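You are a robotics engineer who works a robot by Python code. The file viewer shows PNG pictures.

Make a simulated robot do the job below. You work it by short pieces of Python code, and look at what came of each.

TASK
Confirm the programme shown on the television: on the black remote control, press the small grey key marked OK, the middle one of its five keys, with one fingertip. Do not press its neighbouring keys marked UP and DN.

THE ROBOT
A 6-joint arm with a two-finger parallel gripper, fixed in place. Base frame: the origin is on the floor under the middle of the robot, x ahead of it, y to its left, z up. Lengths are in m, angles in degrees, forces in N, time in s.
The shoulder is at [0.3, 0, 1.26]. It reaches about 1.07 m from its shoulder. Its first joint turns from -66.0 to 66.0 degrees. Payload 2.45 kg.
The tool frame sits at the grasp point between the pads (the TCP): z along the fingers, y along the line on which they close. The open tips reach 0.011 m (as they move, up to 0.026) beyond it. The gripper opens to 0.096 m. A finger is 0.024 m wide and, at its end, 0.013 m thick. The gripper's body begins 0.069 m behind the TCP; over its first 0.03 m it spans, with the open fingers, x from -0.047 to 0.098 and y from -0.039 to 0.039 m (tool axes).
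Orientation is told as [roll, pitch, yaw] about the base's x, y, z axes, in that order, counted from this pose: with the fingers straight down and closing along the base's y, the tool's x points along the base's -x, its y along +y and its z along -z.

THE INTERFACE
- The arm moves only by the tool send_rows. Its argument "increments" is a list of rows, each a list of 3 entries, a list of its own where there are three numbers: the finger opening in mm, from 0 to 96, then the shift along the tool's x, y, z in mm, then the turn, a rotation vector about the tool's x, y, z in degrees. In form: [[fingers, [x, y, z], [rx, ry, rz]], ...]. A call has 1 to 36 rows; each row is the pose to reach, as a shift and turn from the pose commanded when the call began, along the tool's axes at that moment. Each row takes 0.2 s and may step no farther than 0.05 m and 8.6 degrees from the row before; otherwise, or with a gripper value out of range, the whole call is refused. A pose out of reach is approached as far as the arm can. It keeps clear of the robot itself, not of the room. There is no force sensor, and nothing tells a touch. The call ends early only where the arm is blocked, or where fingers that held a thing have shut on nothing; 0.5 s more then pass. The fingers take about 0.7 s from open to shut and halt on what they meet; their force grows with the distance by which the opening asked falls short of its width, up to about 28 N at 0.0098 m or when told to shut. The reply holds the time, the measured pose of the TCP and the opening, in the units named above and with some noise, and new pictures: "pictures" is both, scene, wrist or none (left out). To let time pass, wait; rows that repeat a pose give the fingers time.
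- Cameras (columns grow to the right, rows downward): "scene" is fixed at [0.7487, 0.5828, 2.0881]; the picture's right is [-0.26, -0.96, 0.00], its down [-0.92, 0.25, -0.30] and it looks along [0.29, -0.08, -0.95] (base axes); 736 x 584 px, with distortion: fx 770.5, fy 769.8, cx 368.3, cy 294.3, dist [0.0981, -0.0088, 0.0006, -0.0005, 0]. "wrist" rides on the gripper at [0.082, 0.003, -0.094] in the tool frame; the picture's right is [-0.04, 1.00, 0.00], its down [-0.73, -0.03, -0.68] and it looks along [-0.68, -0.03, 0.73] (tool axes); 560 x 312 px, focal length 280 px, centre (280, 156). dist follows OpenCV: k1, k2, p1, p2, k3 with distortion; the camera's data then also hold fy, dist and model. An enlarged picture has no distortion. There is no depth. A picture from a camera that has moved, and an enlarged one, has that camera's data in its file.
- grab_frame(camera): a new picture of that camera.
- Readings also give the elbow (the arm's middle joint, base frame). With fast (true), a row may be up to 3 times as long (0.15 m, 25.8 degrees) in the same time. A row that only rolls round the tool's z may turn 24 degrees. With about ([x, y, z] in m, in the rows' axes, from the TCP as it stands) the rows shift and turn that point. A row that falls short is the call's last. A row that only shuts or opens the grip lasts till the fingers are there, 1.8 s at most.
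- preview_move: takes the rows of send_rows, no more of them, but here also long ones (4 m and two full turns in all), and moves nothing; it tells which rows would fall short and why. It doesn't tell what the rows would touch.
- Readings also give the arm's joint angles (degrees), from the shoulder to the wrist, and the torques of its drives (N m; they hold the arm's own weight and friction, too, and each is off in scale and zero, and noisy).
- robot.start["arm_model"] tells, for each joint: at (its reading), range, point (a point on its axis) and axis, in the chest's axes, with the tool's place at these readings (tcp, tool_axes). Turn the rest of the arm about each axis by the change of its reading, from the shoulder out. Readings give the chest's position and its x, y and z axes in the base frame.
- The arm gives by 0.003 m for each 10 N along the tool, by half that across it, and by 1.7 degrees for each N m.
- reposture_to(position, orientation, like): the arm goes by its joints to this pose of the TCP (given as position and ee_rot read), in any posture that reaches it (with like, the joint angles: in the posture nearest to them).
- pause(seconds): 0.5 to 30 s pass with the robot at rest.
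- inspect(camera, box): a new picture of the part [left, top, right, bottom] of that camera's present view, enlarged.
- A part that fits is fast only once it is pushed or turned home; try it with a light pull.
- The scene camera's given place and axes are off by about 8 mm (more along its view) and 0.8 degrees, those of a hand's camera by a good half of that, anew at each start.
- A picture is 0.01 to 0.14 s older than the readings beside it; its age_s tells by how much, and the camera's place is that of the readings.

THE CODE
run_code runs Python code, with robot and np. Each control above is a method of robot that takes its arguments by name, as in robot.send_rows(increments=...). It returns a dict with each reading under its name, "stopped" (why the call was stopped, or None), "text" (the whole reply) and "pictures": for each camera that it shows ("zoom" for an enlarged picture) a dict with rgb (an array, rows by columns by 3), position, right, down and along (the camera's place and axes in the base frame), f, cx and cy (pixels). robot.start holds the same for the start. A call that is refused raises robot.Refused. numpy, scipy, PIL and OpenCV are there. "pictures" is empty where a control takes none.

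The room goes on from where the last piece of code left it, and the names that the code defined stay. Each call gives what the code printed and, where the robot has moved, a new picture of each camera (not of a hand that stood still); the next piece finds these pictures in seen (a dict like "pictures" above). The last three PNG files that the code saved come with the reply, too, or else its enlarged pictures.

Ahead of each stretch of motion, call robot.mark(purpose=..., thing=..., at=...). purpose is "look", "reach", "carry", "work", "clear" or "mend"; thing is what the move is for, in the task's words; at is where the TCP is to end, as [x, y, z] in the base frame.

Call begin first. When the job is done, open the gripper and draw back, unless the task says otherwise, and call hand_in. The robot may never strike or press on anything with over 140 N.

Request:
begin()

```text
The code runs in /workdir/runs/start0.
time: 0.0
position: [1.0232, 0.0255, 0.8844]
ee_rot: [0.0, 0.1, 0.0]
grip_width: 0.0958
joint angles: [-2.0, 45.6, 0.0, 69.5, 0.0, -115.0, 2.0]
joint torques: [0.64, 33.22, -1.3, 9.8, 0.14, 0.05, -0.11]
elbow: [0.6486, 0.0099, 0.976]
chest position: [0.3026, -0.0001, 1.258]
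chest axes: [[1.0, 0.0, -0.0021], [0.0, 1.0, -0.0002], [0.0021, 0.0002, 1.0]]
at 0 s; pictures: scene, wrist
```

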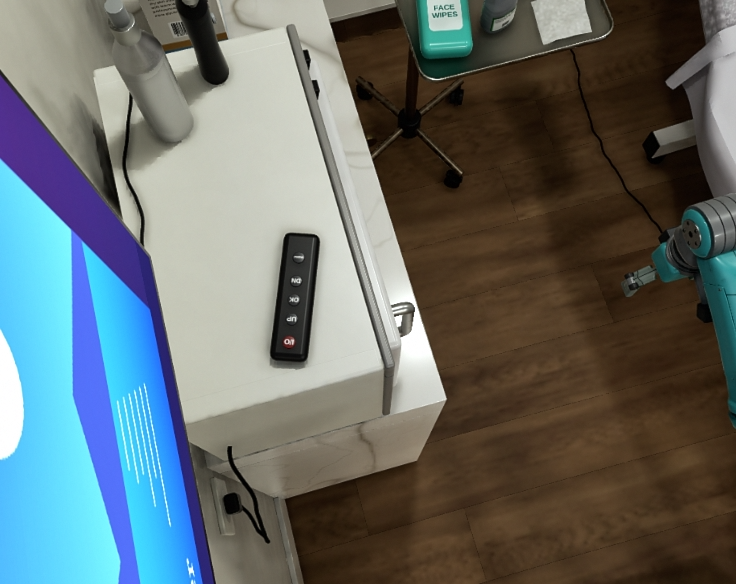

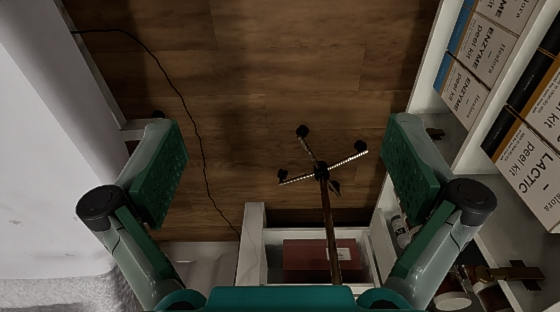

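```python
import pprint
s=robot.start
for k,v in s.items():
    if k!='pictures': print(k, v)
for c,p in s['pictures'].items():
    print(c,{k:v for k,v in p.items() if k!='rgb'})
z=robot.inspect(camera='scene',box=[230,220,370,375])
print(z['text']); print({k:v for k,v in z['pictures']['zoom'].items() if k!='rgb'}, z['pictures']['zoom']['rgb'].shape)
z2=robot.inspect(camera='scene',box=[580,170,736,340])
z3=robot.inspect(camera='scene',box=[50,0,500,560])
```

```text
stopped None
text time: 0.0
position: [1.0232, 0.0255, 0.8844]
ee_rot: [0.0, 0.1, 0.0]
grip_width: 0.0958
joint angles: [-2.0, 45.6, 0.0, 69.5, 0.0, -115.0, 2.0]
joint torques: [0.64, 33.22, -1.3, 9.8, 0.14, 0.05, -0.11]
elbow: [0.6486, 0.0099, 0.976]
chest position: [0.3026, -0.0001, 1.258]
chest axes: [[1.0, 0.0, -0.0021], [0.0, 1.0, -0.0002], [0.0021, 0.0002, 1.0]]
time 0.0
position [1.0232, 0.0255, 0.8844]
ee_rot [0.0, 0.1, 0.0]
grip_width 0.0958
joint angles [-2.0, 45.6, 0.0, 69.5, 0.0, -115.0, 2.0]
joint torques [0.64, 33.22, -1.3, 9.8, 0.14, 0.05, -0.11]
elbow [0.6486, 0.0099, 0.976]
chest position [0.3026, -0.0001, 1.258]
chest axes [[1.0, 0.0, -0.0021], [0.0, 1.0, -0.0002], [0.0021, 0.0002, 1.0]]
arm_model {'at': [-1.99, 45.57, 0.0, 69.48, 0.0, -114.99, 1.99], 'range': [[-64.0, 64.0], [-84.0, 124.0], [0.0, 0.0], [2.0, 147.0], [-164.0, 164.0], [-115.0, 115.0], [-172.0, 172.0]], 'point': [[-0.0028, -0.0002, 0.101], [-0.0026, -0.0002, 0.001], [0.0929, 0.0031, -0.0923], [0.3445, 0.0119, -0.2806], [0.4762, 0.0165, -0.264], [0.719, 0.0249, -0.1499], [0.7192, 0.0249, -0.2199]], 'axis': [[0.0021, 0.0002, -1.0], [0.0347, -0.9994, -0.0001], [0.0, 0.0, 0.0], [0.0347, -0.9994, -0.0001], [0.9045, 0.0314, 0.4253], [0.0347, -0.9994, 0.0], [0.0031, 0.0001, -1.0]], 'slides': [False, False, False, False, False, False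, False], 'tcp': [0.7197, 0.0249, -0.3715], 'tool_axes': [[-1.0, 0.0001, -0.0031], [0.0001, 1.0, 0.0001], [0.0031, 0.0001, -1.0]]}
scene {'position': array([0.7487, 0.5828, 2.0881]), 'right': array([-0.2644, -0.9644,  0.    ]), 'down': array([-0.9191,  0.252 , -0.3028]), 'along': array([ 0.2921, -0.0801, -0.953 ]), 'f': 770.5, 'cx': 368.3, 'cy': 294.3, 'fy': 769.8, 'dist': array([ 0.0981, -0.0088,  0.0006, -0.0005,  0.    ]), 'model': 'radial', 'age_s': 0.021}
wrist {'position': array([0.9418, 0.0282, 0.9788]), 'right': array([ 4.100e-02,  9.992e-01, -4.000e-04]), 'down': array([ 0.7343, -0.0298,  0.6782]), 'along': array([ 0.6776, -0.0281, -0.7348]), 'f': 280.5, 'cx': 280.0, 'cy': 156.0, 'age_s': 0.041}
3.76 times; it has an f, cx and cy of its own
{'position': array([0.7487, 0.5828, 2.0881]), 'right': array([-0.2644, -0.9644,  0.    ]), 'down': array([-0.9191,  0.252 , -0.3028]), 'along': array([ 0.2921, -0.0801, -0.953 ]), 'f': 2895.8, 'cx': 623.7, 'cy': 279.0, 'age_s': 0.021} (582, 736, 3)
at 0 s; pictures: 002_zoom.png, 003_zoom.png, 004_zoom.png
```

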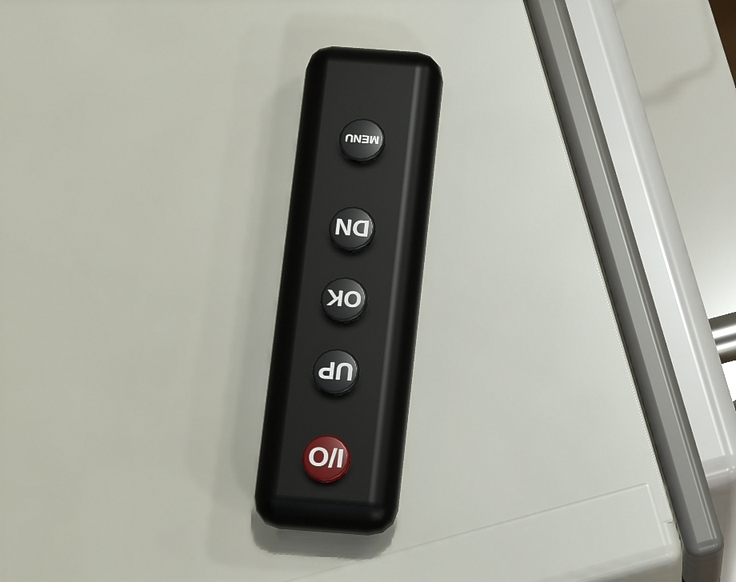

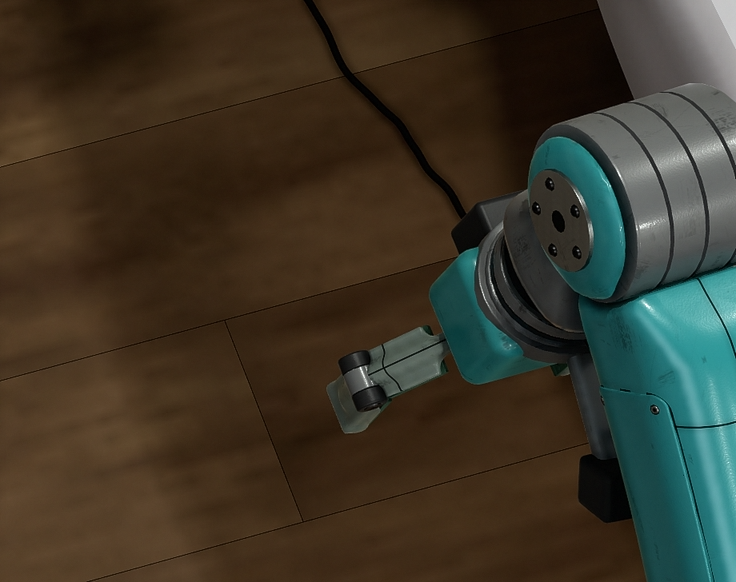

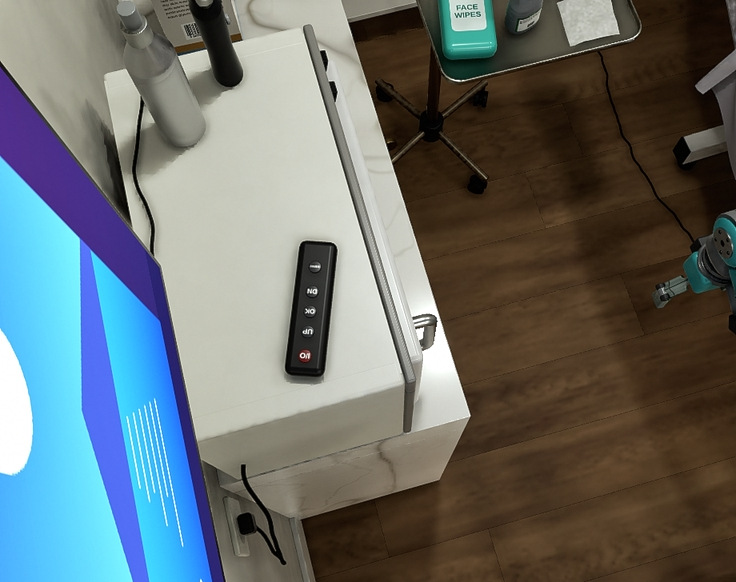

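```python
import cv2
from PIL import Image
def ray(p,u,v):
    if 'dist' in p:
        K=np.array([[p['f'],0,p['cx']],[0,p.get('fy',p['f']),p['cy']],[0,0,1]])
        x,y=cv2.undistortPoints(np.array([[[u,v]]],float),K,np.array(p['dist']))[0,0]
    else:
        x=(u-p['cx'])/p['f']; y=(v-p['cy'])/p['f']
    d=np.array(p['right'])*x+np.array(p['down'])*y+np.array(p['along'])
    return np.array(p['position']),d/np.linalg.norm(d)
def atz(p,u,v,z):
    o,d=ray(p,u,v); return o+d*(z-o[2])/d[2]
def proj(p,P):
    q=np.array(P)-p['position']; x=q@p['right']/(q@p['along']); y=q@p['down']/(q@p['along'])
    if 'dist' in p:
        k1,k2,p1,p2,k3=p['dist']; r2=x*x+y*y; f=1+k1*r2+k2*r2*r2
        x,y=x*f+2*p1*x*y+p2*(r2+2*x*x), y*f+p1*(r2+2*y*y)+2*p2*x*y
    return np.array([p['cx']+p['f']*x,p['cy']+p.get('fy',p['f'])*y])
S=s['pictures']['scene']; W0=s['pictures']['wrist']; ZR=z['pictures']['zoom']
za=robot.inspect(camera='scene',box=[330,290,480,480])['pictures']['zoom']
zb=robot.inspect(camera='scene',box=[160,380,340,570])['pictures']['zoom']
zc=robot.inspect(camera='wrist',box=[280,0,560,312])['pictures']['zoom']
for h in [0.9,1.0,1.1,1.2,1.3]:
    print(h,atz(ZR,344,298,h), np.linalg.norm(atz(ZR,344,298,h)-atz(ZR,352,227,h)),np.linalg.norm(atz(ZR,375,50,h)-atz(ZR,325,520,h)))
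```

```text
0.9 [1.1363712  0.60109208 0.9       ] 0.032288095327447135 0.2127344009564082
1.0 [1.10374169 0.59955248 1.        ] 0.029570470941667107 0.19482897203995256
1.1 [1.07111218 0.59801287 1.1       ] 0.02685284655588778 0.17692354312349712
1.2 [1.03848267 0.59647326 1.2       ] 0.024135222170108245 0.1590181142070414
1.3 [1.00585316 0.59493365 1.3       ] 0.021417597784328713 0.14111268529058607
at 0 s; pictures: 005_zoom.png, 006_zoom.png, 007_zoom.png
```

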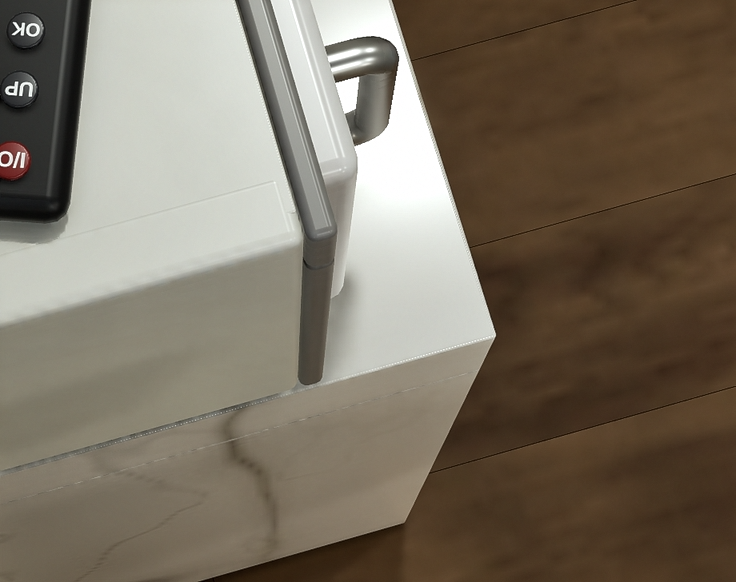

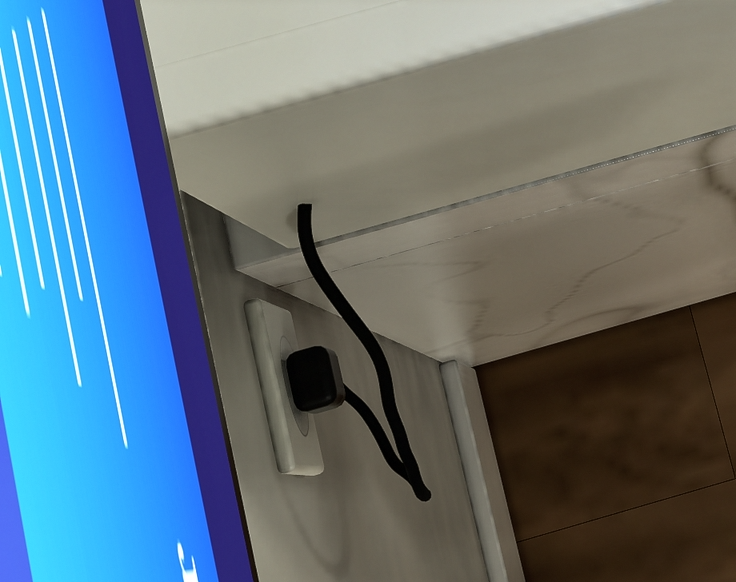

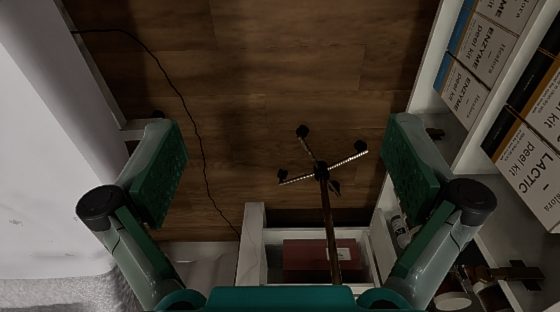

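```python
def height_over(p,u,v,xy):
    o,d=ray(p,u,v); t=(np.array(xy)-o[:2])@d[:2]/(d[:2]@d[:2]); return o+t*d
F=atz(za,405,522,0); print('floor corner',F)
T=height_over(za,496,336,F[:2]); print('shelf top',T)
F2=atz(zb,474,366,0); print(F2)
print(atz(zb,236,270,T[2]))
B=atz(za,310,381,T[2]+0.01); print(B)
T2=height_over(za,320,234,B[:2]); print('box top',T2)
for n,(u,v) in dict(fl=(96,70),fr=(290,27),bot1=(172,125),bot2=(215,72),tvc=(151,255),tv2=(213,583),tv3=(0,72)).items():
    print(n,atz(S,u,v,T2[2]),atz(S,u,v,1.3),atz(S,u,v,1.4))
print(proj(S,s['position']), proj(z2['pictures']['zoom'],np.array(s['position'])+[0,0.055,-0.011]))
```

```text
floor corner [0.90969699 0.4044187  0.        ]
shelf top [0.9164887  0.41105391 0.89961258]
[0.90774232 0.76516503 0.        ]
[0.91381741 0.78769809 0.89961258]
[0.91800356 0.50815757 0.90961258]
box top [0.91948908 0.51172731 1.24790993]
fl [1.37566218 0.75936082 1.24790993] [1.3367918  0.74841441 1.3       ] [1.26217033 0.72740002 1.4       ]
fr [1.37608622 0.51372813 1.24790993] [1.33718955 0.51801045 1.3       ] [1.26251761 0.52623143 1.4       ]
bot1 [1.27792838 0.68516826 1.24790993] [1.24511729 0.67882164 1.3       ] [1.18212817 0.6666377  1.4       ]
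bot2 [1.33680882 0.61923306 1.24790993] [1.30034727 0.61697429 1.3       ] [1.23035016 0.612638   1.4       ]
tvc [1.11845691 0.74130325 1.24790993] [1.09553273 0.73147637 1.3       ] [1.05152401 0.7126112  1.4       ]
tv2 [0.75327223 0.74356799 1.24790993] [0.75298876 0.7336007  1.3       ] [0.75244457 0.71446598 1.4       ]
tv3 [1.40043376 0.87055504 1.24790993] [1.36002759 0.85271482 1.3       ] [1.28245779 0.81846601 1.4       ]
[653.40633337 277.04782794] [320.57176034 402.67232894]
at 0 s; pictures: none, as the robot has not moved
```

```python
from scipy.spatial.transform import Rotation as Rot, Slerp
from scipy.optimize import least_squares
zf=robot.inspect(camera='wrist',box=[360,100,500,240])['pictures']['zoom']
zg=robot.inspect(camera='scene',box=[600,240,700,320])['pictures']['zoom']
R0=np.diag([-1.,1,-1])
def Rof(e): return Rot.from_euler('xyz',e,degrees=True).as_matrix()@R0
def eof(R): return Rot.from_matrix(R@R0.T).as_euler('xyz',degrees=True)
am=s['arm_model']; CP=np.array(s['chest position']); CA=np.array(s['chest axes']).T
def fk(q):
    Rm=np.eye(3); t=np.zeros(3); pts=[]
    for i in range(7):
        a=np.array(am['axis'][i]); p=np.array(am['point'][i]); pts.append(CP+CA@(Rm@p+t))
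        if np.linalg.norm(a)<.5: continue
        Ri=Rot.from_rotvec(a/np.linalg.norm(a)*np.radians(q[i]-am['at'][i])).as_matrix()
        t=t+Rm@(p-Ri@p); Rm=Rm@Ri
    return CP+CA@(Rm@np.array(am['tcp'])+t), CA@Rm@np.array(am['tool_axes']).T, pts
def ik(P,R,q0):
    idx=[0,1,3,4,5,6]
    def f(x):
        q=np.zeros(7); q[idx]=x; p,r,_=fk(q)
        return np.r_[(p-P)*10,Rot.from_matrix(r@R.T).as_rotvec()]
    r=least_squares(f,np.array(q0)[idx]); q=np.zeros(7); q[idx]=r.x; return q,r.cost
def lean(az,tilt):
    a,t=np.radians([az,tilt]); zz=np.array([np.cos(a)*np.sin(t),np.sin(a)*np.sin(t),-np.cos(t)])
    xx=np.array([np.sin(a),-np.cos(a),0]); return np.c_[xx,np.cross(zz,xx),zz]
K0=atz(ZR,344,298,1.26); ax=atz(ZR,362,139,1.26)-atz(ZR,326,457,1.26); print(K0,np.degrees(np.arctan2(ax[1],ax[0])))
TIP=np.array([0,0.013,0.026])
for az in [15,25,40]:
  for tilt in [35,40,45]:
    R=lean(az,tilt)
    for dz in [0,0.08]:
        q,c=ik(K0+[0,0,dz]-R@TIP,R,[-40,80,0,40,0,-80,-90]); print(az,tilt,dz,q.round(0),round(c,5),fk(q)[2][3].round(2),fk(q)[2][5].round(2))
```

```text
[1.01890497 0.59554949 1.26      ] -19.8423080751843
15 35 0 [-44.  97.   0.  17. -16. -82. -64.] 0.0 [0.62 0.3  1.35] [0.89 0.56 1.47]
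15 35 0.08 [-43. 104.   0.  11. -16. -79. -64.] 0.00454 [0.61 0.29 1.41] [0.88 0.55 1.54]
15 40 0 [-44.  87.   0.  36. -18. -87. -66.] 0.0 [0.62 0.31 1.28] [0.87 0.56 1.46]
15 40 0.08 [-44. 104.   0.  11. -19. -79. -63.] 0.00013 [0.6  0.29 1.41] [0.87 0.55 1.54]
15 45 0 [-45.  82.   0.  45. -21. -86. -67.] 0.0 [0.62 0.31 1.24] [0.86 0.55 1.44]
15 45 0.08 [-45.  93.   0.  32. -21. -85. -66.] 0.0 [0.61 0.31 1.33] [0.86 0.55 1.52]
25 35 0 [-42.  91.   0.  28. -10. -86. -75.] 0.0 [0.63 0.3  1.31] [0.9  0.54 1.47]
25 35 0.08 [-42. 104.   0.  11. -10. -79. -75.] 0.00183 [0.61 0.28 1.41] [0.89 0.53 1.54]
25 40 0 [-42.  85.   0.  41. -11. -87. -76.] 0.0 [0.63 0.3  1.26] [0.88 0.53 1.46]
25 40 0.08 [-42.  98.   0.  25. -11. -84. -75.] 0.0 [0.62 0.29 1.36] [0.88 0.53 1.54]
25 45 0 [-43.  80.   0.  50. -12. -86. -76.] 0.0 [0.63 0.3  1.22] [0.87 0.53 1.44]
25 45 0.08 [-43.  90.   0.  39. -12. -86. -76.] 0.0 [0.63 0.3  1.3 ] [0.87 0.53 1.52]
40 35 0 [-40.  90.   0.  32.   0. -87. -90.] 0.0 [0.64 0.28 1.3 ] [0.92 0.51 1.47]
40 35 0.08 [-40. 105.   0.  11.   0. -79. -90.] 0.00083 [0.62 0.27 1.41] [0.91 0.51 1.54]
40 40 0 [-40.  83.   0.  44.   0. -88. -90.] 0.0 [0.64 0.28 1.25] [0.9  0.5  1.46]
40 40 0.08 [-40.  95.   0.  30.   0. -85. -90.] 0.0 [0.64 0.28 1.34] [0.9  0.5  1.54]
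40 45 0 [-40.  79.   0.  53.   0. -86. -90.] 0.0 [0.64 0.28 1.21] [0.89 0.49 1.44]
40 45 0.08 [-40.  89.   0.  43.   0. -87. -90.] 0.0 [0.64 0.28 1.29] [0.89 0.49 1.52]
at 0 s; pictures: 008_zoom.png, 009_zoom.png
```

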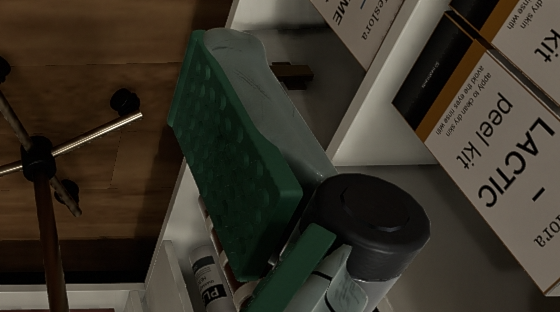

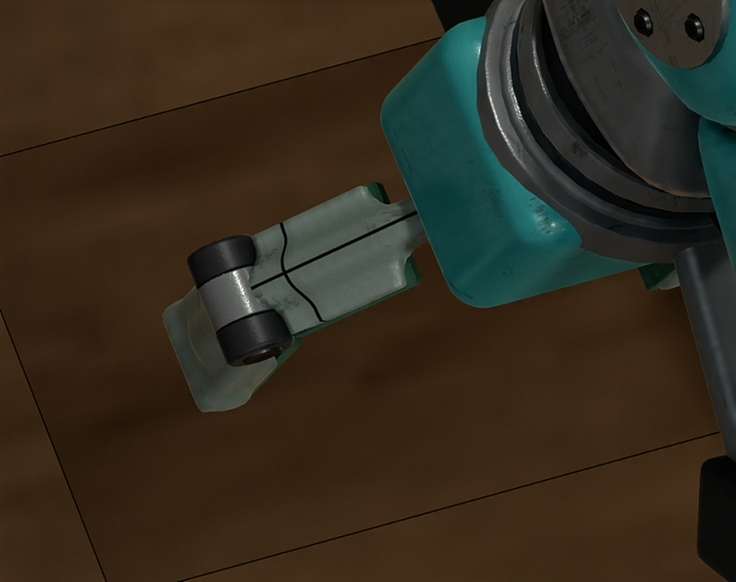

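```python
RP=lean(20,43); fwd=np.array([np.cos(np.radians(20)),np.sin(np.radians(20)),0])
P1=K0+0.025*RP[:,0]-0.07*fwd+[0,0,0.10]-RP@TIP
Pc=np.array(s['position']); Rc=Rof(s['ee_rot'])
def rows_of(poses,Pc,Rc):
    return [[float(g),(Rc.T@(P-Pc)*1000).round(2).tolist(),np.degrees(Rot.from_matrix(Rc.T@R).as_rotvec()).round(3).tolist()] for g,P,R in poses]
def bez(c,t): return (1-t)**3*c[0]+3*(1-t)**2*t*c[1]+3*(1-t)*t*t*c[2]+t**3*c[3]
C=[Pc,Pc+[0.03,0.04,0.25],P1+[0.06,-0.28,0.02],P1]
sl=Slerp([0,1],Rot.from_matrix([Rc,RP]))
N=24; poses=[]; q=np.array(s['joint angles']); last=Pc
def boxd(p,lo,hi): return np.linalg.norm(np.maximum(0,np.maximum(np.array(lo)-p,p-np.array(hi))))
for i in range(1,N+1):
    u=i/N; t=0.3*u+0.7*(3*u*u-2*u**3)
    P=bez(C,t); R=sl(t).as_matrix(); g=max(0,96-8*i)
    poses.append((g,P,R)); q,c=ik(P,R,q); pts=fk(q)[2]
    hand=[P+R@np.array(v) for v in [(0,0,0.026),(0.098,0.039,-0.069),(0.098,-0.039,-0.069),(-0.047,0.039,-0.069),(0.11,0.05,-0.1)]]
    print(i,P.round(3),round(np.linalg.norm(P-last),3),q.round(0),round(c,5),'hand-box',round(min(boxd(h,[0.91,0.44,0],[1.38,0.8,1.27]) for h in hand),3),'forearm-box',round(min(boxd(pts[3]+(pts[5]-pts[3])*k,[0.91,0.44,0],[1.38,0.8,1.27]) for k in np.linspace(0,1,9)),3)); last=P
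rows=rows_of(poses,Pc,Rc)
print(robot.preview_move(increments=rows)['text'])
```

```text
1 [1.025 0.028 0.896] 0.012 [  -2.   46.    0.   70.   -1. -116.    0.] 0.0 hand-box 0.365 forearm-box 0.411
2 [1.026 0.031 0.914] 0.018 [  -3.   47.    0.   71.   -1. -117.   -2.] 0.0 hand-box 0.365 forearm-box 0.405
3 [1.028 0.036 0.935] 0.022 [  -3.   48.    0.   73.   -2. -118.   -5.] 0.0 hand-box 0.358 forearm-box 0.397
4 [1.03  0.043 0.961] 0.027 [  -4.   49.    0.   74.   -3. -119.   -8.] 0.0 hand-box 0.347 forearm-box 0.388
5 [1.032 0.052 0.991] 0.031 [  -5.   51.    0.   76.   -4. -121.  -12.] 0.0 hand-box 0.335 forearm-box 0.376
6 [1.033 0.063 1.023] 0.035 [  -6.   52.    0.   78.   -6. -122.  -16.] 0.0 hand-box 0.32 forearm-box 0.361
7 [1.034 0.078 1.058] 0.038 [  -8.   54.    0.   79.   -7. -124.  -21.] 0.0 hand-box 0.302 forearm-box 0.345
8 [1.033 0.095 1.094] 0.04 [ -10.   57.    0.   81.   -8. -125.  -25.] 0.0 hand-box 0.282 forearm-box 0.328
9 [1.032 0.116 1.131] 0.042 [ -11.   59.    0.   81.  -10. -126.  -30.] 0.0 hand-box 0.259 forearm-box 0.314
10 [1.03  0.14  1.168] 0.044 [ -13.   62.    0.   82.  -11. -126.  -35.] 0.0 hand-box 0.234 forearm-box 0.298
11 [1.026 0.166 1.203] 0.045 [ -16.   64.    0.   82.  -12. -126.  -40.] 0.0 hand-box 0.208 forearm-box 0.283
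12 [1.022 0.195 1.237] 0.045 [ -18.   67.    0.   82.  -13. -126.  -45.] 0.0 hand-box 0.181 forearm-box 0.268
13 [1.017 0.227 1.269] 0.045 [ -21.   70.    0.   81.  -14. -125.  -49.] 0.0 hand-box 0.159 forearm-box 0.256
14 [1.012 0.26  1.297] 0.044 [ -24.   72.    0.   79.  -15. -124.  -53.] 0.0 hand-box 0.143 forearm-box 0.245
15 [1.005 0.295 1.322] 0.043 [ -26.   75.    0.   78.  -16. -123.  -57.] 0.0 hand-box 0.133 forearm-box 0.236
16 [0.999 0.33  1.342] 0.041 [ -29.   77.    0.   76.  -16. -121.  -60.] 0.0 hand-box 0.12 forearm-box 0.231
17 [0.992 0.365 1.359] 0.039 [ -32.   78.    0.   74.  -16. -119.  -63.] 0.0 hand-box 0.1 forearm-box 0.228
18 [0.985 0.399 1.371] 0.037 [ -34.   80.    0.   72.  -17. -116.  -66.] 0.0 hand-box 0.089 forearm-box 0.226
19 [0.978 0.432 1.38 ] 0.035 [ -37.   81.    0.   69.  -17. -114.  -68.] 0.0 hand-box 0.09 forearm-box 0.226
20 [0.972 0.462 1.385] 0.032 [ -39.   82.    0.   67.  -17. -111.  -71.] 0.0 hand-box 0.095 forearm-box 0.228
21 [0.966 0.49  1.388] 0.028 [ -41.   83.    0.   65.  -17. -109.  -72.] 0.0 hand-box 0.098 forearm-box 0.23
22 [0.961 0.513 1.389] 0.024 [ -42.   83.    0.   63.  -17. -106.  -74.] 0.0 hand-box 0.1 forearm-box 0.233
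23 [0.957 0.532 1.389] 0.019 [ -43.   84.    0.   61.  -17. -105.  -75.] 0.0 hand-box 0.099 forearm-box 0.235
24 [0.954 0.545 1.388] 0.014 [ -44.   84.    0.   60.  -17. -103.  -76.] 0.0 hand-box 0.099 forearm-box 0.237
would fall short: row 2, 3, 4, 5, 6, 7, 8, 9, 10, 11, 12, 13, 14, 15, 16, 17, 18, 19, 20, 21, 22, 23, 24 (row 2: joint 5 at its end (1 is at the shoulder); short by 0.019 m and 3.0 degrees; another posture of the arm reaches the last pose)
at 0 s; pictures: scene, wrist
```

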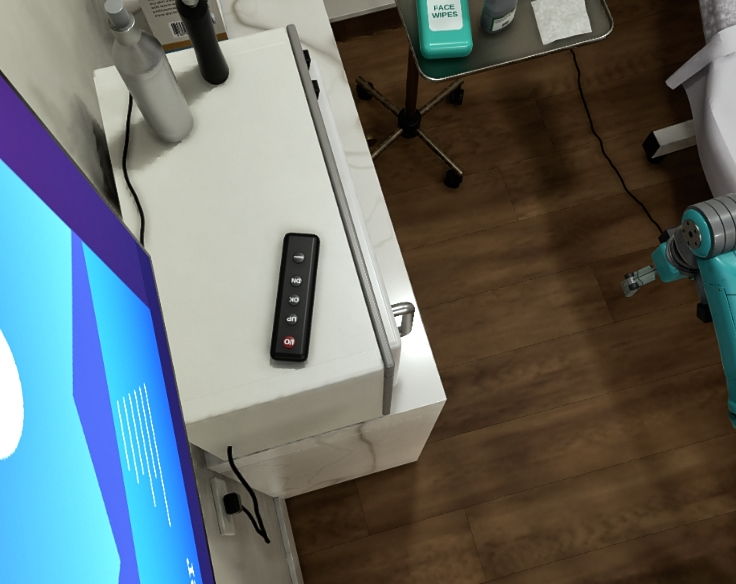

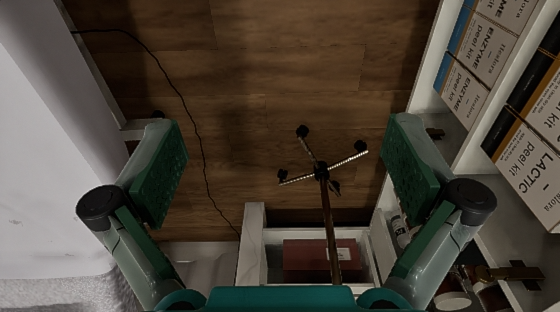

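```python
q0=np.array(s['joint angles']); q1,_=ik(P1,RP,q)
print('tray',atz(S,430,80,0.85),atz(S,610,35,0.85),atz(S,430,80,1.0))
N=23; poses=[]; last=Pc; lastR=Rc
e0=Pc-fk(q0)[0]
for i in range(1,N+1):
    u=i/N; t=0.35*u+0.65*(3*u*u-2*u**3)
    w=np.full(7,1-(1-t)**1.7); w[0]=0.25*t+0.75*t**1.8; w[5]=t; w[6]=t; w[4]=t
    qq=q0+(q1-q0)*w; P,R,pts=fk(qq); P=P+e0*(1-t); R=Rot.from_matrix(R).as_matrix()
    poses.append((max(0,96-8*i),P,R))
    hand=[P+R@np.array(v) for v in [(0,0,0.026),(0.098,0.039,-0.069),(0.098,-0.039,-0.069),(-0.047,0.039,-0.069),(0.11,0.05,-0.1)]]
    print(i,P.round(3),round(np.linalg.norm(P-last),3),round(np.degrees(Rot.from_matrix(lastR.T@R).magnitude()),1),qq.round(0),'hand-box',round(min(boxd(h,[0.91,0.44,0],[1.38,0.8,1.27]) for h in hand),3)); last=P; lastR=R
rows=rows_of(poses,Pc,Rc)
print(robot.preview_move(increments=rows)['text'])
```

```text
tray [1.49647004 0.26034023 0.85      ] [ 1.49576578 -0.08559917  0.85      ] [1.40587517 0.29940732 1.        ]
1 [1.031 0.028 0.898] 0.016 2.1 [  -2.   47.    0.   69.   -0. -115.    1.] hand-box 0.365
2 [1.042 0.031 0.916] 0.021 2.7 [  -3.   48.    0.   69.   -1. -114.   -1.] hand-box 0.365
3 [1.054 0.037 0.939] 0.026 3.4 [  -3.   50.    0.   68.   -1. -114.   -4.] hand-box 0.358
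4 [1.066 0.045 0.966] 0.03 4.0 [  -4.   53.    0.   68.   -2. -114.   -7.] hand-box 0.348
5 [1.079 0.055 0.995] 0.034 4.5 [  -5.   55.    0.   67.   -3. -113.  -10.] hand-box 0.334
6 [1.091 0.069 1.028] 0.037 5.0 [  -6.   58.    0.   67.   -3. -113.  -14.] hand-box 0.317
7 [1.101 0.087 1.061] 0.04 5.5 [  -7.   61.    0.   66.   -4. -112.  -18.] hand-box 0.297
8 [1.109 0.108 1.096] 0.042 5.9 [  -9.   63.    0.   65.   -5. -111.  -22.] hand-box 0.273
9 [1.115 0.132 1.132] 0.043 6.2 [ -11.   66.    0.   65.   -6. -111.  -26.] hand-box 0.247
10 [1.117 0.16  1.166] 0.044 6.4 [ -13.   69.    0.   64.   -7. -110.  -30.] hand-box 0.218
11 [1.117 0.19  1.2  ] 0.045 6.6 [ -15.   71.    0.   63.   -8. -109.  -35.] hand-box 0.188
12 [1.113 0.223 1.231] 0.046 6.7 [ -18.   73.    0.   63.   -9. -109.  -39.] hand-box 0.157
13 [1.106 0.258 1.26 ] 0.046 6.7 [ -20.   75.    0.   62.  -10. -108.  -44.] hand-box 0.131
14 [1.095 0.294 1.287] 0.046 6.7 [ -23.   77.    0.   62.  -11. -107.  -48.] hand-box 0.113
15 [1.082 0.33  1.31 ] 0.045 6.5 [ -26.   79.    0.   61.  -12. -107.  -52.] hand-box 0.105
16 [1.067 0.366 1.33 ] 0.044 6.3 [ -29.   80.    0.   61.  -12. -106.  -56.] hand-box 0.082
17 [1.05  0.4   1.347] 0.042 6.0 [ -31.   82.    0.   61.  -13. -106.  -60.] hand-box 0.067
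18 [1.032 0.433 1.361] 0.04 5.7 [ -34.   82.    0.   61.  -14. -105.  -64.] hand-box 0.071
19 [1.013 0.463 1.371] 0.037 5.2 [ -37.   83.    0.   60.  -15. -105.  -67.] hand-box 0.081
20 [0.995 0.49  1.378] 0.033 4.6 [ -39.   84.    0.   60.  -15. -104.  -70.] hand-box 0.089
21 [0.979 0.513 1.384] 0.029 4.0 [ -41.   84.    0.   60.  -16. -104.  -72.] hand-box 0.094
22 [0.965 0.532 1.387] 0.024 3.2 [ -43.   84.    0.   60.  -16. -103.  -74.] hand-box 0.097
23 [0.954 0.545 1.388] 0.018 2.4 [ -44.   84.    0.   60.  -17. -103.  -76.] hand-box 0.099
every row is in reach
at 0 s; pictures: scene, wrist
```

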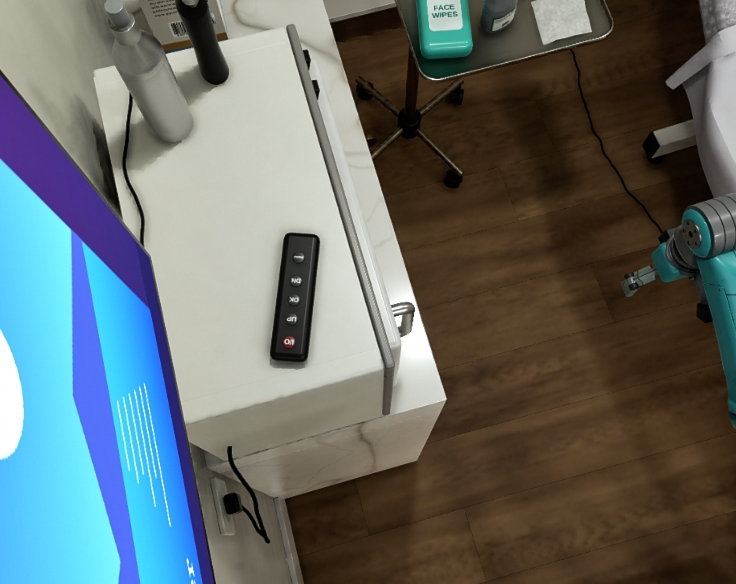

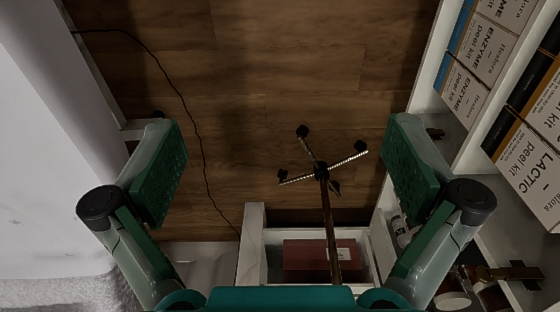

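```python
rows=[[0.0,r[1],r[2]] for r in rows]
robot.mark(purpose='reach',thing='OK key on the black remote control',at=P1.round(4).tolist())
r1=robot.send_rows(increments=rows,pictures='both'); print(r1['text'],r1['stopped']); print(P1,eof(RP))
W1=r1['pictures']['wrist']; S1=r1['pictures']['scene']
```

```text
time: 5.8
position: [0.9519, 0.5448, 1.3884]
ee_rot: [-42.8, 0.3, 110.1]
grip_width: 0.0
joint angles: [-44.0, 83.7, 0.0, 61.3, -16.7, -104.1, -76.3]
joint torques: [0.79, 37.27, -1.51, 8.23, -0.14, 1.19, -0.12]
elbow: [0.6213, 0.3085, 1.2514]
joints allow a turn about the tool's z of: [240.0, -90.0]
chest position: [0.3021, 0.0018, 1.2587]
chest axes: [[1.0, 0.0001, -0.002], [-0.0001, 1.0, -0.0011], [0.002, 0.0011, 1.0]] None
[0.95394862 0.54530287 1.38788117] [-43.   0. 110.]
at 6 s; pictures: scene, wrist
```

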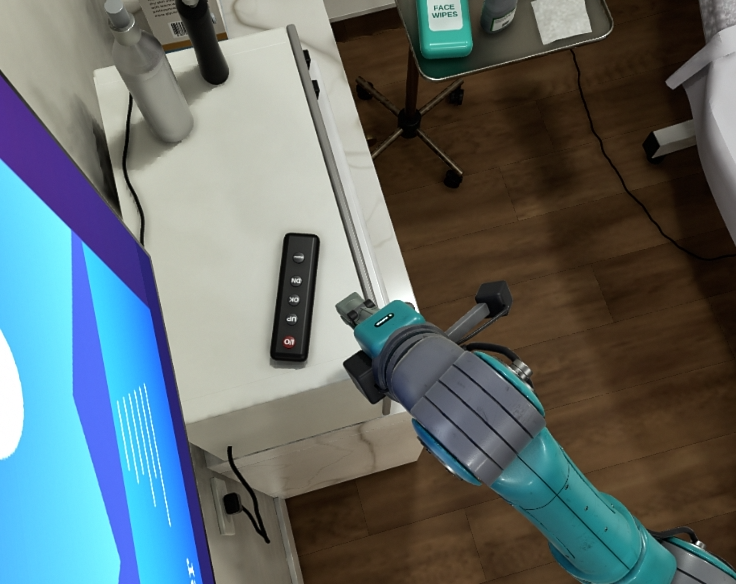

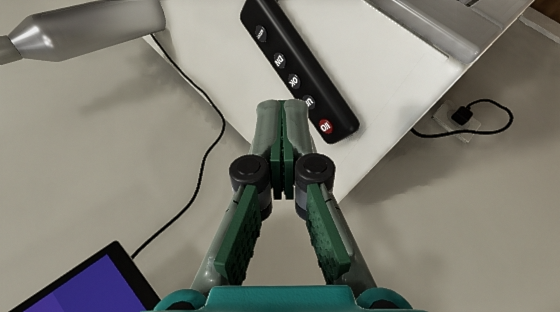

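```python
wz1=robot.inspect(camera='wrist',box=[230,15,370,145])['pictures']['zoom']
wt1=robot.inspect(camera='wrist',box=[235,68,335,128])['pictures']['zoom']
sz1=robot.inspect(camera='scene',box=[265,255,390,355])['pictures']['zoom']
for p in (wz1,wt1,sz1): print({k:v for k,v in p.items() if k!='rgb'})
def save(p,name,k=2,marks=()):
    im=cv2.resize(p['rgb'],None,fx=k,fy=k,interpolation=cv2.INTER_CUBIC).copy()
    for m in marks:
        u,v=(np.array(m)+.5)*k-.5; cv2.drawMarker(im,(int(round(u)),int(round(v))),(255,255,0),cv2.MARKER_CROSS,9,1)
    Image.fromarray(im).save(name)
save(wz1,'a.png');save(wt1,'b.png');save(sz1,'c.png')
```

```text
{'position': array([0.9194, 0.4441, 1.4555]), 'right': array([-0.6994, -0.2155, -0.6814]), 'down': array([-0.6672,  0.5384,  0.5146]), 'along': array([ 0.2559,  0.8147, -0.5204]), 'f': 673.1, 'cx': 232.0, 'cy': 338.4, 'age_s': 0.037}
{'position': array([0.9194, 0.4441, 1.4555]), 'right': array([-0.6994, -0.2155, -0.6814]), 'down': array([-0.6672,  0.5384,  0.5146]), 'along': array([ 0.2559,  0.8147, -0.5204]), 'f': 1458.4, 'cx': 254.0, 'cy': 457.6, 'age_s': 0.037}
{'position': array([0.7487, 0.5828, 2.0881]), 'right': array([-0.2644, -0.9644,  0.    ]), 'down': array([-0.9191,  0.252 , -0.3028]), 'along': array([ 0.2921, -0.0801, -0.953 ]), 'f': 4483.9, 'cx': 604.8, 'cy': 228.9, 'age_s': 0.016}
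at 6 s; pictures: a.png, b.png, c.png
```

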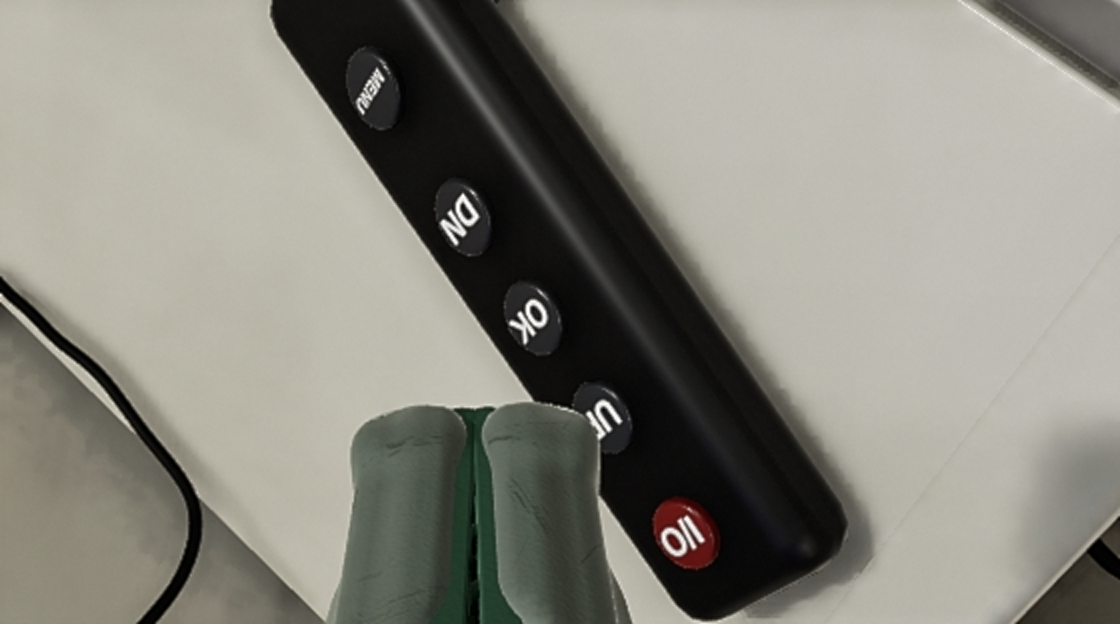

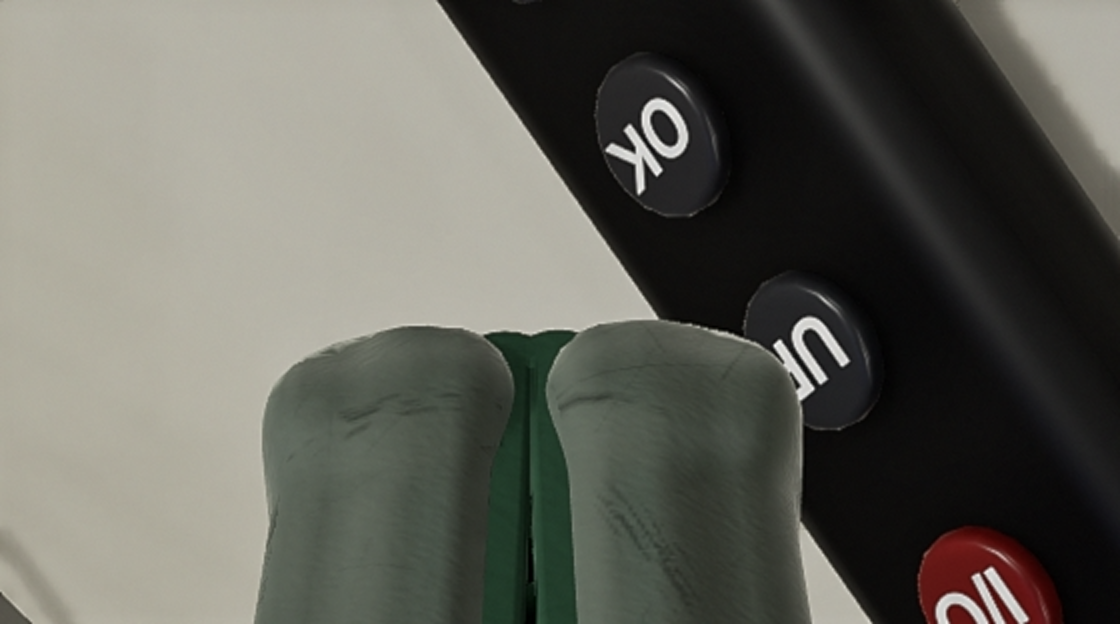

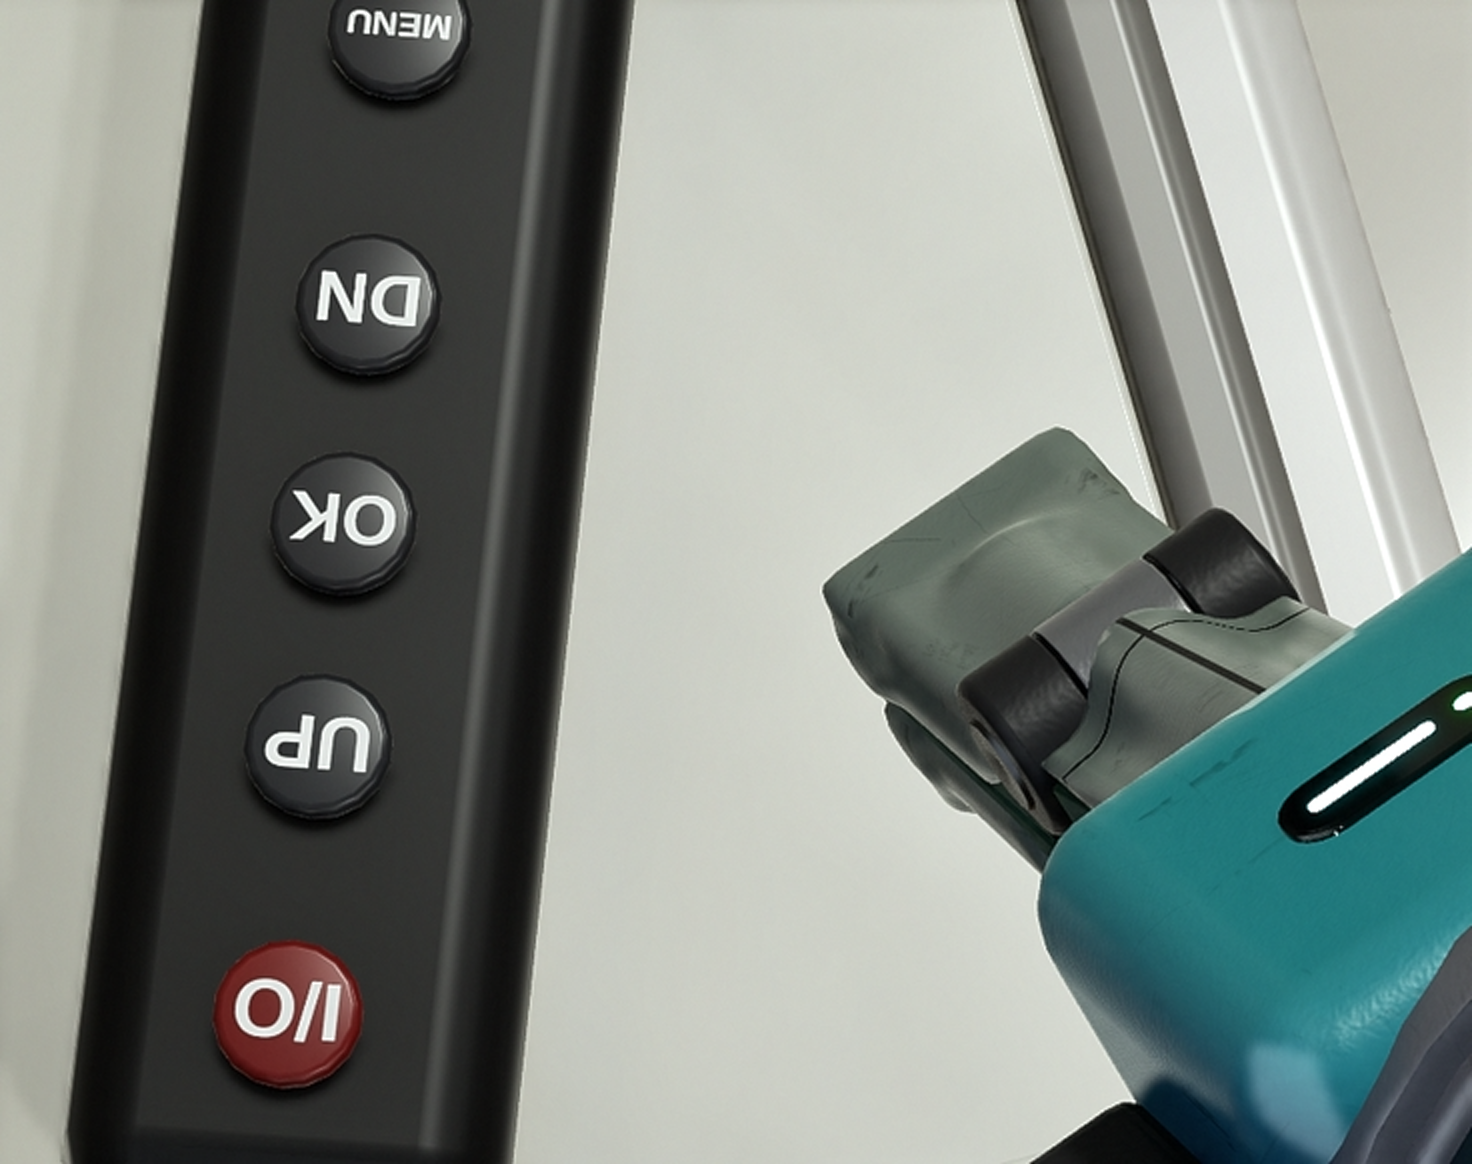

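```python
def cen(p,u,v,r):
    im=p['rgb'].astype(float).min(2); yy,xx=np.mgrid[:im.shape[0],:im.shape[1]]
    for _ in range(2):
        m=((xx-u)**2+(yy-v)**2<r*r); hi=np.percentile(im[m],98); w=np.clip((im-0.5*hi)/(0.3*hi),0,1)*m
        u,v=(w*xx).sum()/w.sum(),(w*yy).sum()/w.sum()
    return np.array([u,v])
names=['MENU','DN','OK','UP','IO']
obsS=[(sz1,i,cen(sz1,u/2,v/2,31)) for i,(u,v) in enumerate([(399,24),(367,298),(344,517),(317,744),(288,1010)])]
P1m=np.array(r1['position']); R1m=Rof(r1['ee_rot'])
obsW=[(wz1,i,cen(wz1,u/2,v/2,15)) for i,(u,v) in [(0,(370,91)),(1,(459,220)),(2,(529,322)),(4,(683,537))]]+[(wt1,2,cen(wt1,323,72,29))]
for o in obsS+obsW: print(names[o[1]],o[2]*2)
def adj(p,e):
    A=np.c_[p['right'],p['down'],p['along']]; A2=A@Rot.from_rotvec(e[3:]).as_matrix()
    q=dict(p); q['position']=p['position']+A@e[:3]; q['right'],q['down'],q['along']=A2.T; return q
def tri(obs):
    A=np.zeros((3,3)); b=np.zeros(3)
    for p,uv in obs:
        o,d=ray(p,*uv); M=np.eye(3)-np.outer(d,d); A+=M; b+=M@o
    return np.linalg.solve(A,b)
for p,i,uv in obsW: 
    X=tri([(p,uv),(sz1,obsS[i][2])]); print(names[i],X.round(4),proj(p,X)-uv)
print('tip in wrist',proj(wt1,P1m+R1m@[0.011,0,0.026])*2,proj(wt1,P1m+R1m@[0.011,0.013,0.021])*2,proj(wt1,P1m+R1m@[0.011,-0.013,0.021])*2,proj(wt1,P1m+R1m@[0.011,0,0.005])*2)
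print('tip in scene',proj(sz1,P1m+R1m@[0.011,-0.010,0.0245])*2,proj(sz1,P1m+R1m@[-0.011,-0.010,0.0245])*2)
print('cam in tool',R1m.T@(wt1['position']-P1m))
```

```text
MENU [406.50457389  23.66554579]
DN [370.80228698 297.35174673]
OK [347.45704909 516.94987836]
UP [319.11023091 742.97279749]
IO [ 289.0945186  1008.61436542]
MENU [369.72892063  88.79978683]
DN [458.89779793 218.31723564]
OK [529.54467039 318.0487749 ]
IO [680.97335601 535.85770975]
OK [650.83815413 140.39040622]
MENU [1.0523 0.5775 1.2992] [1.57556804 1.74364668]
DN [1.0276 0.587  1.2989] [3.15431046 2.92589817]
OK [1.0081 0.5941 1.2986] [4.48050067 3.63131815]
IO [0.9656 0.6107 1.2974] [7.34716129 4.5446589 ]
OK [1.008  0.5942 1.2987] [9.29582022 7.52615301]
tip in wrist [527.55846917 323.92319983] [813.09753725 372.490617  ] [244.08614062 391.77716311] [528.40561044 592.13904944]
tip in scene [946.05821664 387.83570423] [728.64275328 534.42939811]
cam in tool [ 0.08374804  0.0024925  -0.09316224]
at 6 s; pictures: none, as the robot has not moved
```

```python
tipS=[(sz1,P1m,R1m,np.array([1060,428])/2,np.array([824,587])/2)]
def solve(obsS,obsW,tipS,verbose=True):
    views=sorted({tuple(p['position'].round(3)) for p,_,_ in obsW})
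    def vid(p): return int(np.argmin([np.linalg.norm(p['position']-v) for v in views]))
    def unpack(x):
        eS,eW=x[:6],x[6:12]; K=x[12:15]; a=x[15]; d=np.r_[x[16:18],0,x[18:20]]; l=np.r_[x[20:22],0,x[22:24]]
        u=np.array([np.cos(a),np.sin(a),0]); n=np.array([-u[1],u[0],0])
        return eS,eW,[K+u*d[i]+n*l[i] for i in range(5)],x[24:28],x[28:].reshape(-1,6)
    def f(x):
        eS,eW,Ks,t,ev=unpack(x); r=[eS/np.r_[.005,.005,.009,[np.radians(.5)]*3],eW/np.r_[.0025,.0025,.004,[np.radians(.3)]*3]]
        r.append((ev/np.r_[[.0003]*3,[np.radians(.06)]*3]).ravel())
        for p,i,uv in obsS: r.append((proj(adj(p,eS),Ks[i])-uv)/1.0)
        for p,i,uv in obsW: r.append((proj(adj(p,eW+ev[vid(p)]),Ks[i])-uv)/(p['f']/1200))
        hw,yy,zt,th=t
        r.append([(hw-.0115)/.001,(yy+.010)/.0015,(zt-.0255)/.0008,(th-.0127)/.0005])
        for p,P,R,a,b in tipS:
            r.append((proj(adj(p,eS),P+R@[hw,yy,zt-.0015])-a)/5); r.append((proj(adj(p,eS),P+R@[-hw,yy,zt-.0015])-b)/5)
        pw=adj(wt1,eW+ev[vid(wt1)])
        r.append([(proj(pw,P1m+R1m@[.011,0,.023])[0]-529/2)/3,(proj(pw,P1m+R1m@[.0112,0,zt])[1]-323/2)/6,
                  (proj(pw,P1m+R1m@[.010,th,.019])[0]-802/2)/3,(proj(pw,P1m+R1m@[.010,-th,.019])[0]-263/2)/3])
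        return np.concatenate(r)
    x0=np.r_[np.zeros(12),1.01,.6,1.29,np.radians(-20),.047,.021,-.021,-.045,np.zeros(4),.0115,-.01,.0255,.0127,np.zeros(6*len(views))]
    r=least_squares(f,x0,x_scale=1e-3); eS,eW,Ks,t,ev=unpack(r.x); cov=np.linalg.inv(r.jac.T@r.jac)
    if verbose:
        print('cost',r.cost,'eS',eS[:3].round(4),np.degrees(eS[3:]).round(2),'eW',eW[:3].round(4),np.degrees(eW[3:]).round(2),'t',t.round(4),'az',np.degrees(r.x[15]))
        for n,k in zip(names,Ks): print(n,k.round(4))
        print('sd',np.sqrt(np.diag(cov))[12:15].round(4))
    return eS,eW,Ks,t
eS,eW,Ks,t=solve(obsS,obsW,tipS)
# outline of the lower finger's end, in tool axes
pw=adj(wt1,eW); up=RP.T@[0,0,1]
for u,v in [(600,324),(660,320),(700,326),(745,339),(772,352),(790,372),(801,400),(803,440),(802,500)]:
    o,d=ray(pw,u/2,v/2); o=R1m.T@(o-P1m); d=R1m.T@d; X=o+d*(0.0108-o[0])/d[0]; print((X*1000).round(1),round(X@up*1000,1))
```

```text
cost 1.740920834897582 eS [-0.0035 -0.0015 -0.0002] [ 0.13 -0.36  0.29] eW [-0.0001  0.0003 -0.0014] [-0.02  0.01 -0.17] t [ 0.0118 -0.0096  0.0255  0.0124] az -20.368622661286576
MENU [1.0613 0.5853 1.2902]
DN [1.0356 0.5951 1.2902]
OK [1.0151 0.6024 1.2902]
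UP [0.9945 0.6102 1.2902]
IO [0.9707 0.6189 1.2902]
sd [0.0012 0.0011 0.0017]
[10.8  3.3 25.9] -21.2
[10.8  6.2 26.1] -23.2
[10.8  8.  25.4] -24.1
[10.8 10.1 24.1] -24.5
[10.8 11.3 22.9] -24.5
[10.8 12.  21.2] -23.7
[10.8 12.3 18.8] -22.2
[10.8 12.2 15.6] -19.7
[10.8 11.8 11. ] -16.1
at 6 s; pictures: none, as the robot has not moved
```

```python
TIP=np.array([0,0.0107,0.0235]); K=Ks[2]
P2=K+[0,0,0.014]-R1m@TIP
C=[P1m,P1m+(P2-P1m)*[.4,.4,.2],P1m+(P2-P1m)*[.9,.9,.65],P2]
poses=[]
for i in range(1,7):
    u=i/6; tt=0.35*u+0.65*(3*u*u-2*u**3); poses.append((0,bez(C,tt),R1m))
rows=rows_of(poses,P1m,R1m)
pv=robot.preview_move(increments=rows)['text']; print(pv)
if 'every row' in pv:
    robot.mark(purpose='reach',thing='OK key on the black remote control',at=P2.round(4).tolist())
    r2=robot.send_rows(increments=rows,pictures='both'); print(r2['text'],r2['stopped'],P2)
    wz2=robot.inspect(camera='wrist',box=[220,5,400,185])['pictures']['zoom']
    wt2=robot.inspect(camera='wrist',box=[260,55,380,135])['pictures']['zoom']
    sz2=robot.inspect(camera='scene',box=[245,245,370,345])['pictures']['zoom']
    save(wz2,'a.png');save(wt2,'b.png');save(sz2,'c.png')
```

```text
every row is in reach
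time: 7.4
position: [1.009, 0.5987, 1.3292]
ee_rot: [-42.8, 0.3, 110.1]
grip_width: 0.0
joint angles: [-44.1, 88.3, 0.0, 38.9, -16.3, -87.0, -71.1]
joint torques: [0.54, 40.08, -2.37, 11.27, -0.25, 0.94, -0.28]
elbow: [0.621, 0.3123, 1.2865]
joints allow a turn about the tool's z of: [240.0, -100.0]
chest position: [0.3021, 0.0018, 1.2587]
chest axes: [[1.0, 0.0, -0.002], [0.0, 1.0, -0.0011], [0.002, 0.0011, 1.0]] None [1.00746954 0.59976381 1.328749  ]
at 7 s; pictures: scene, wrist, a.png, b.png, c.png
```

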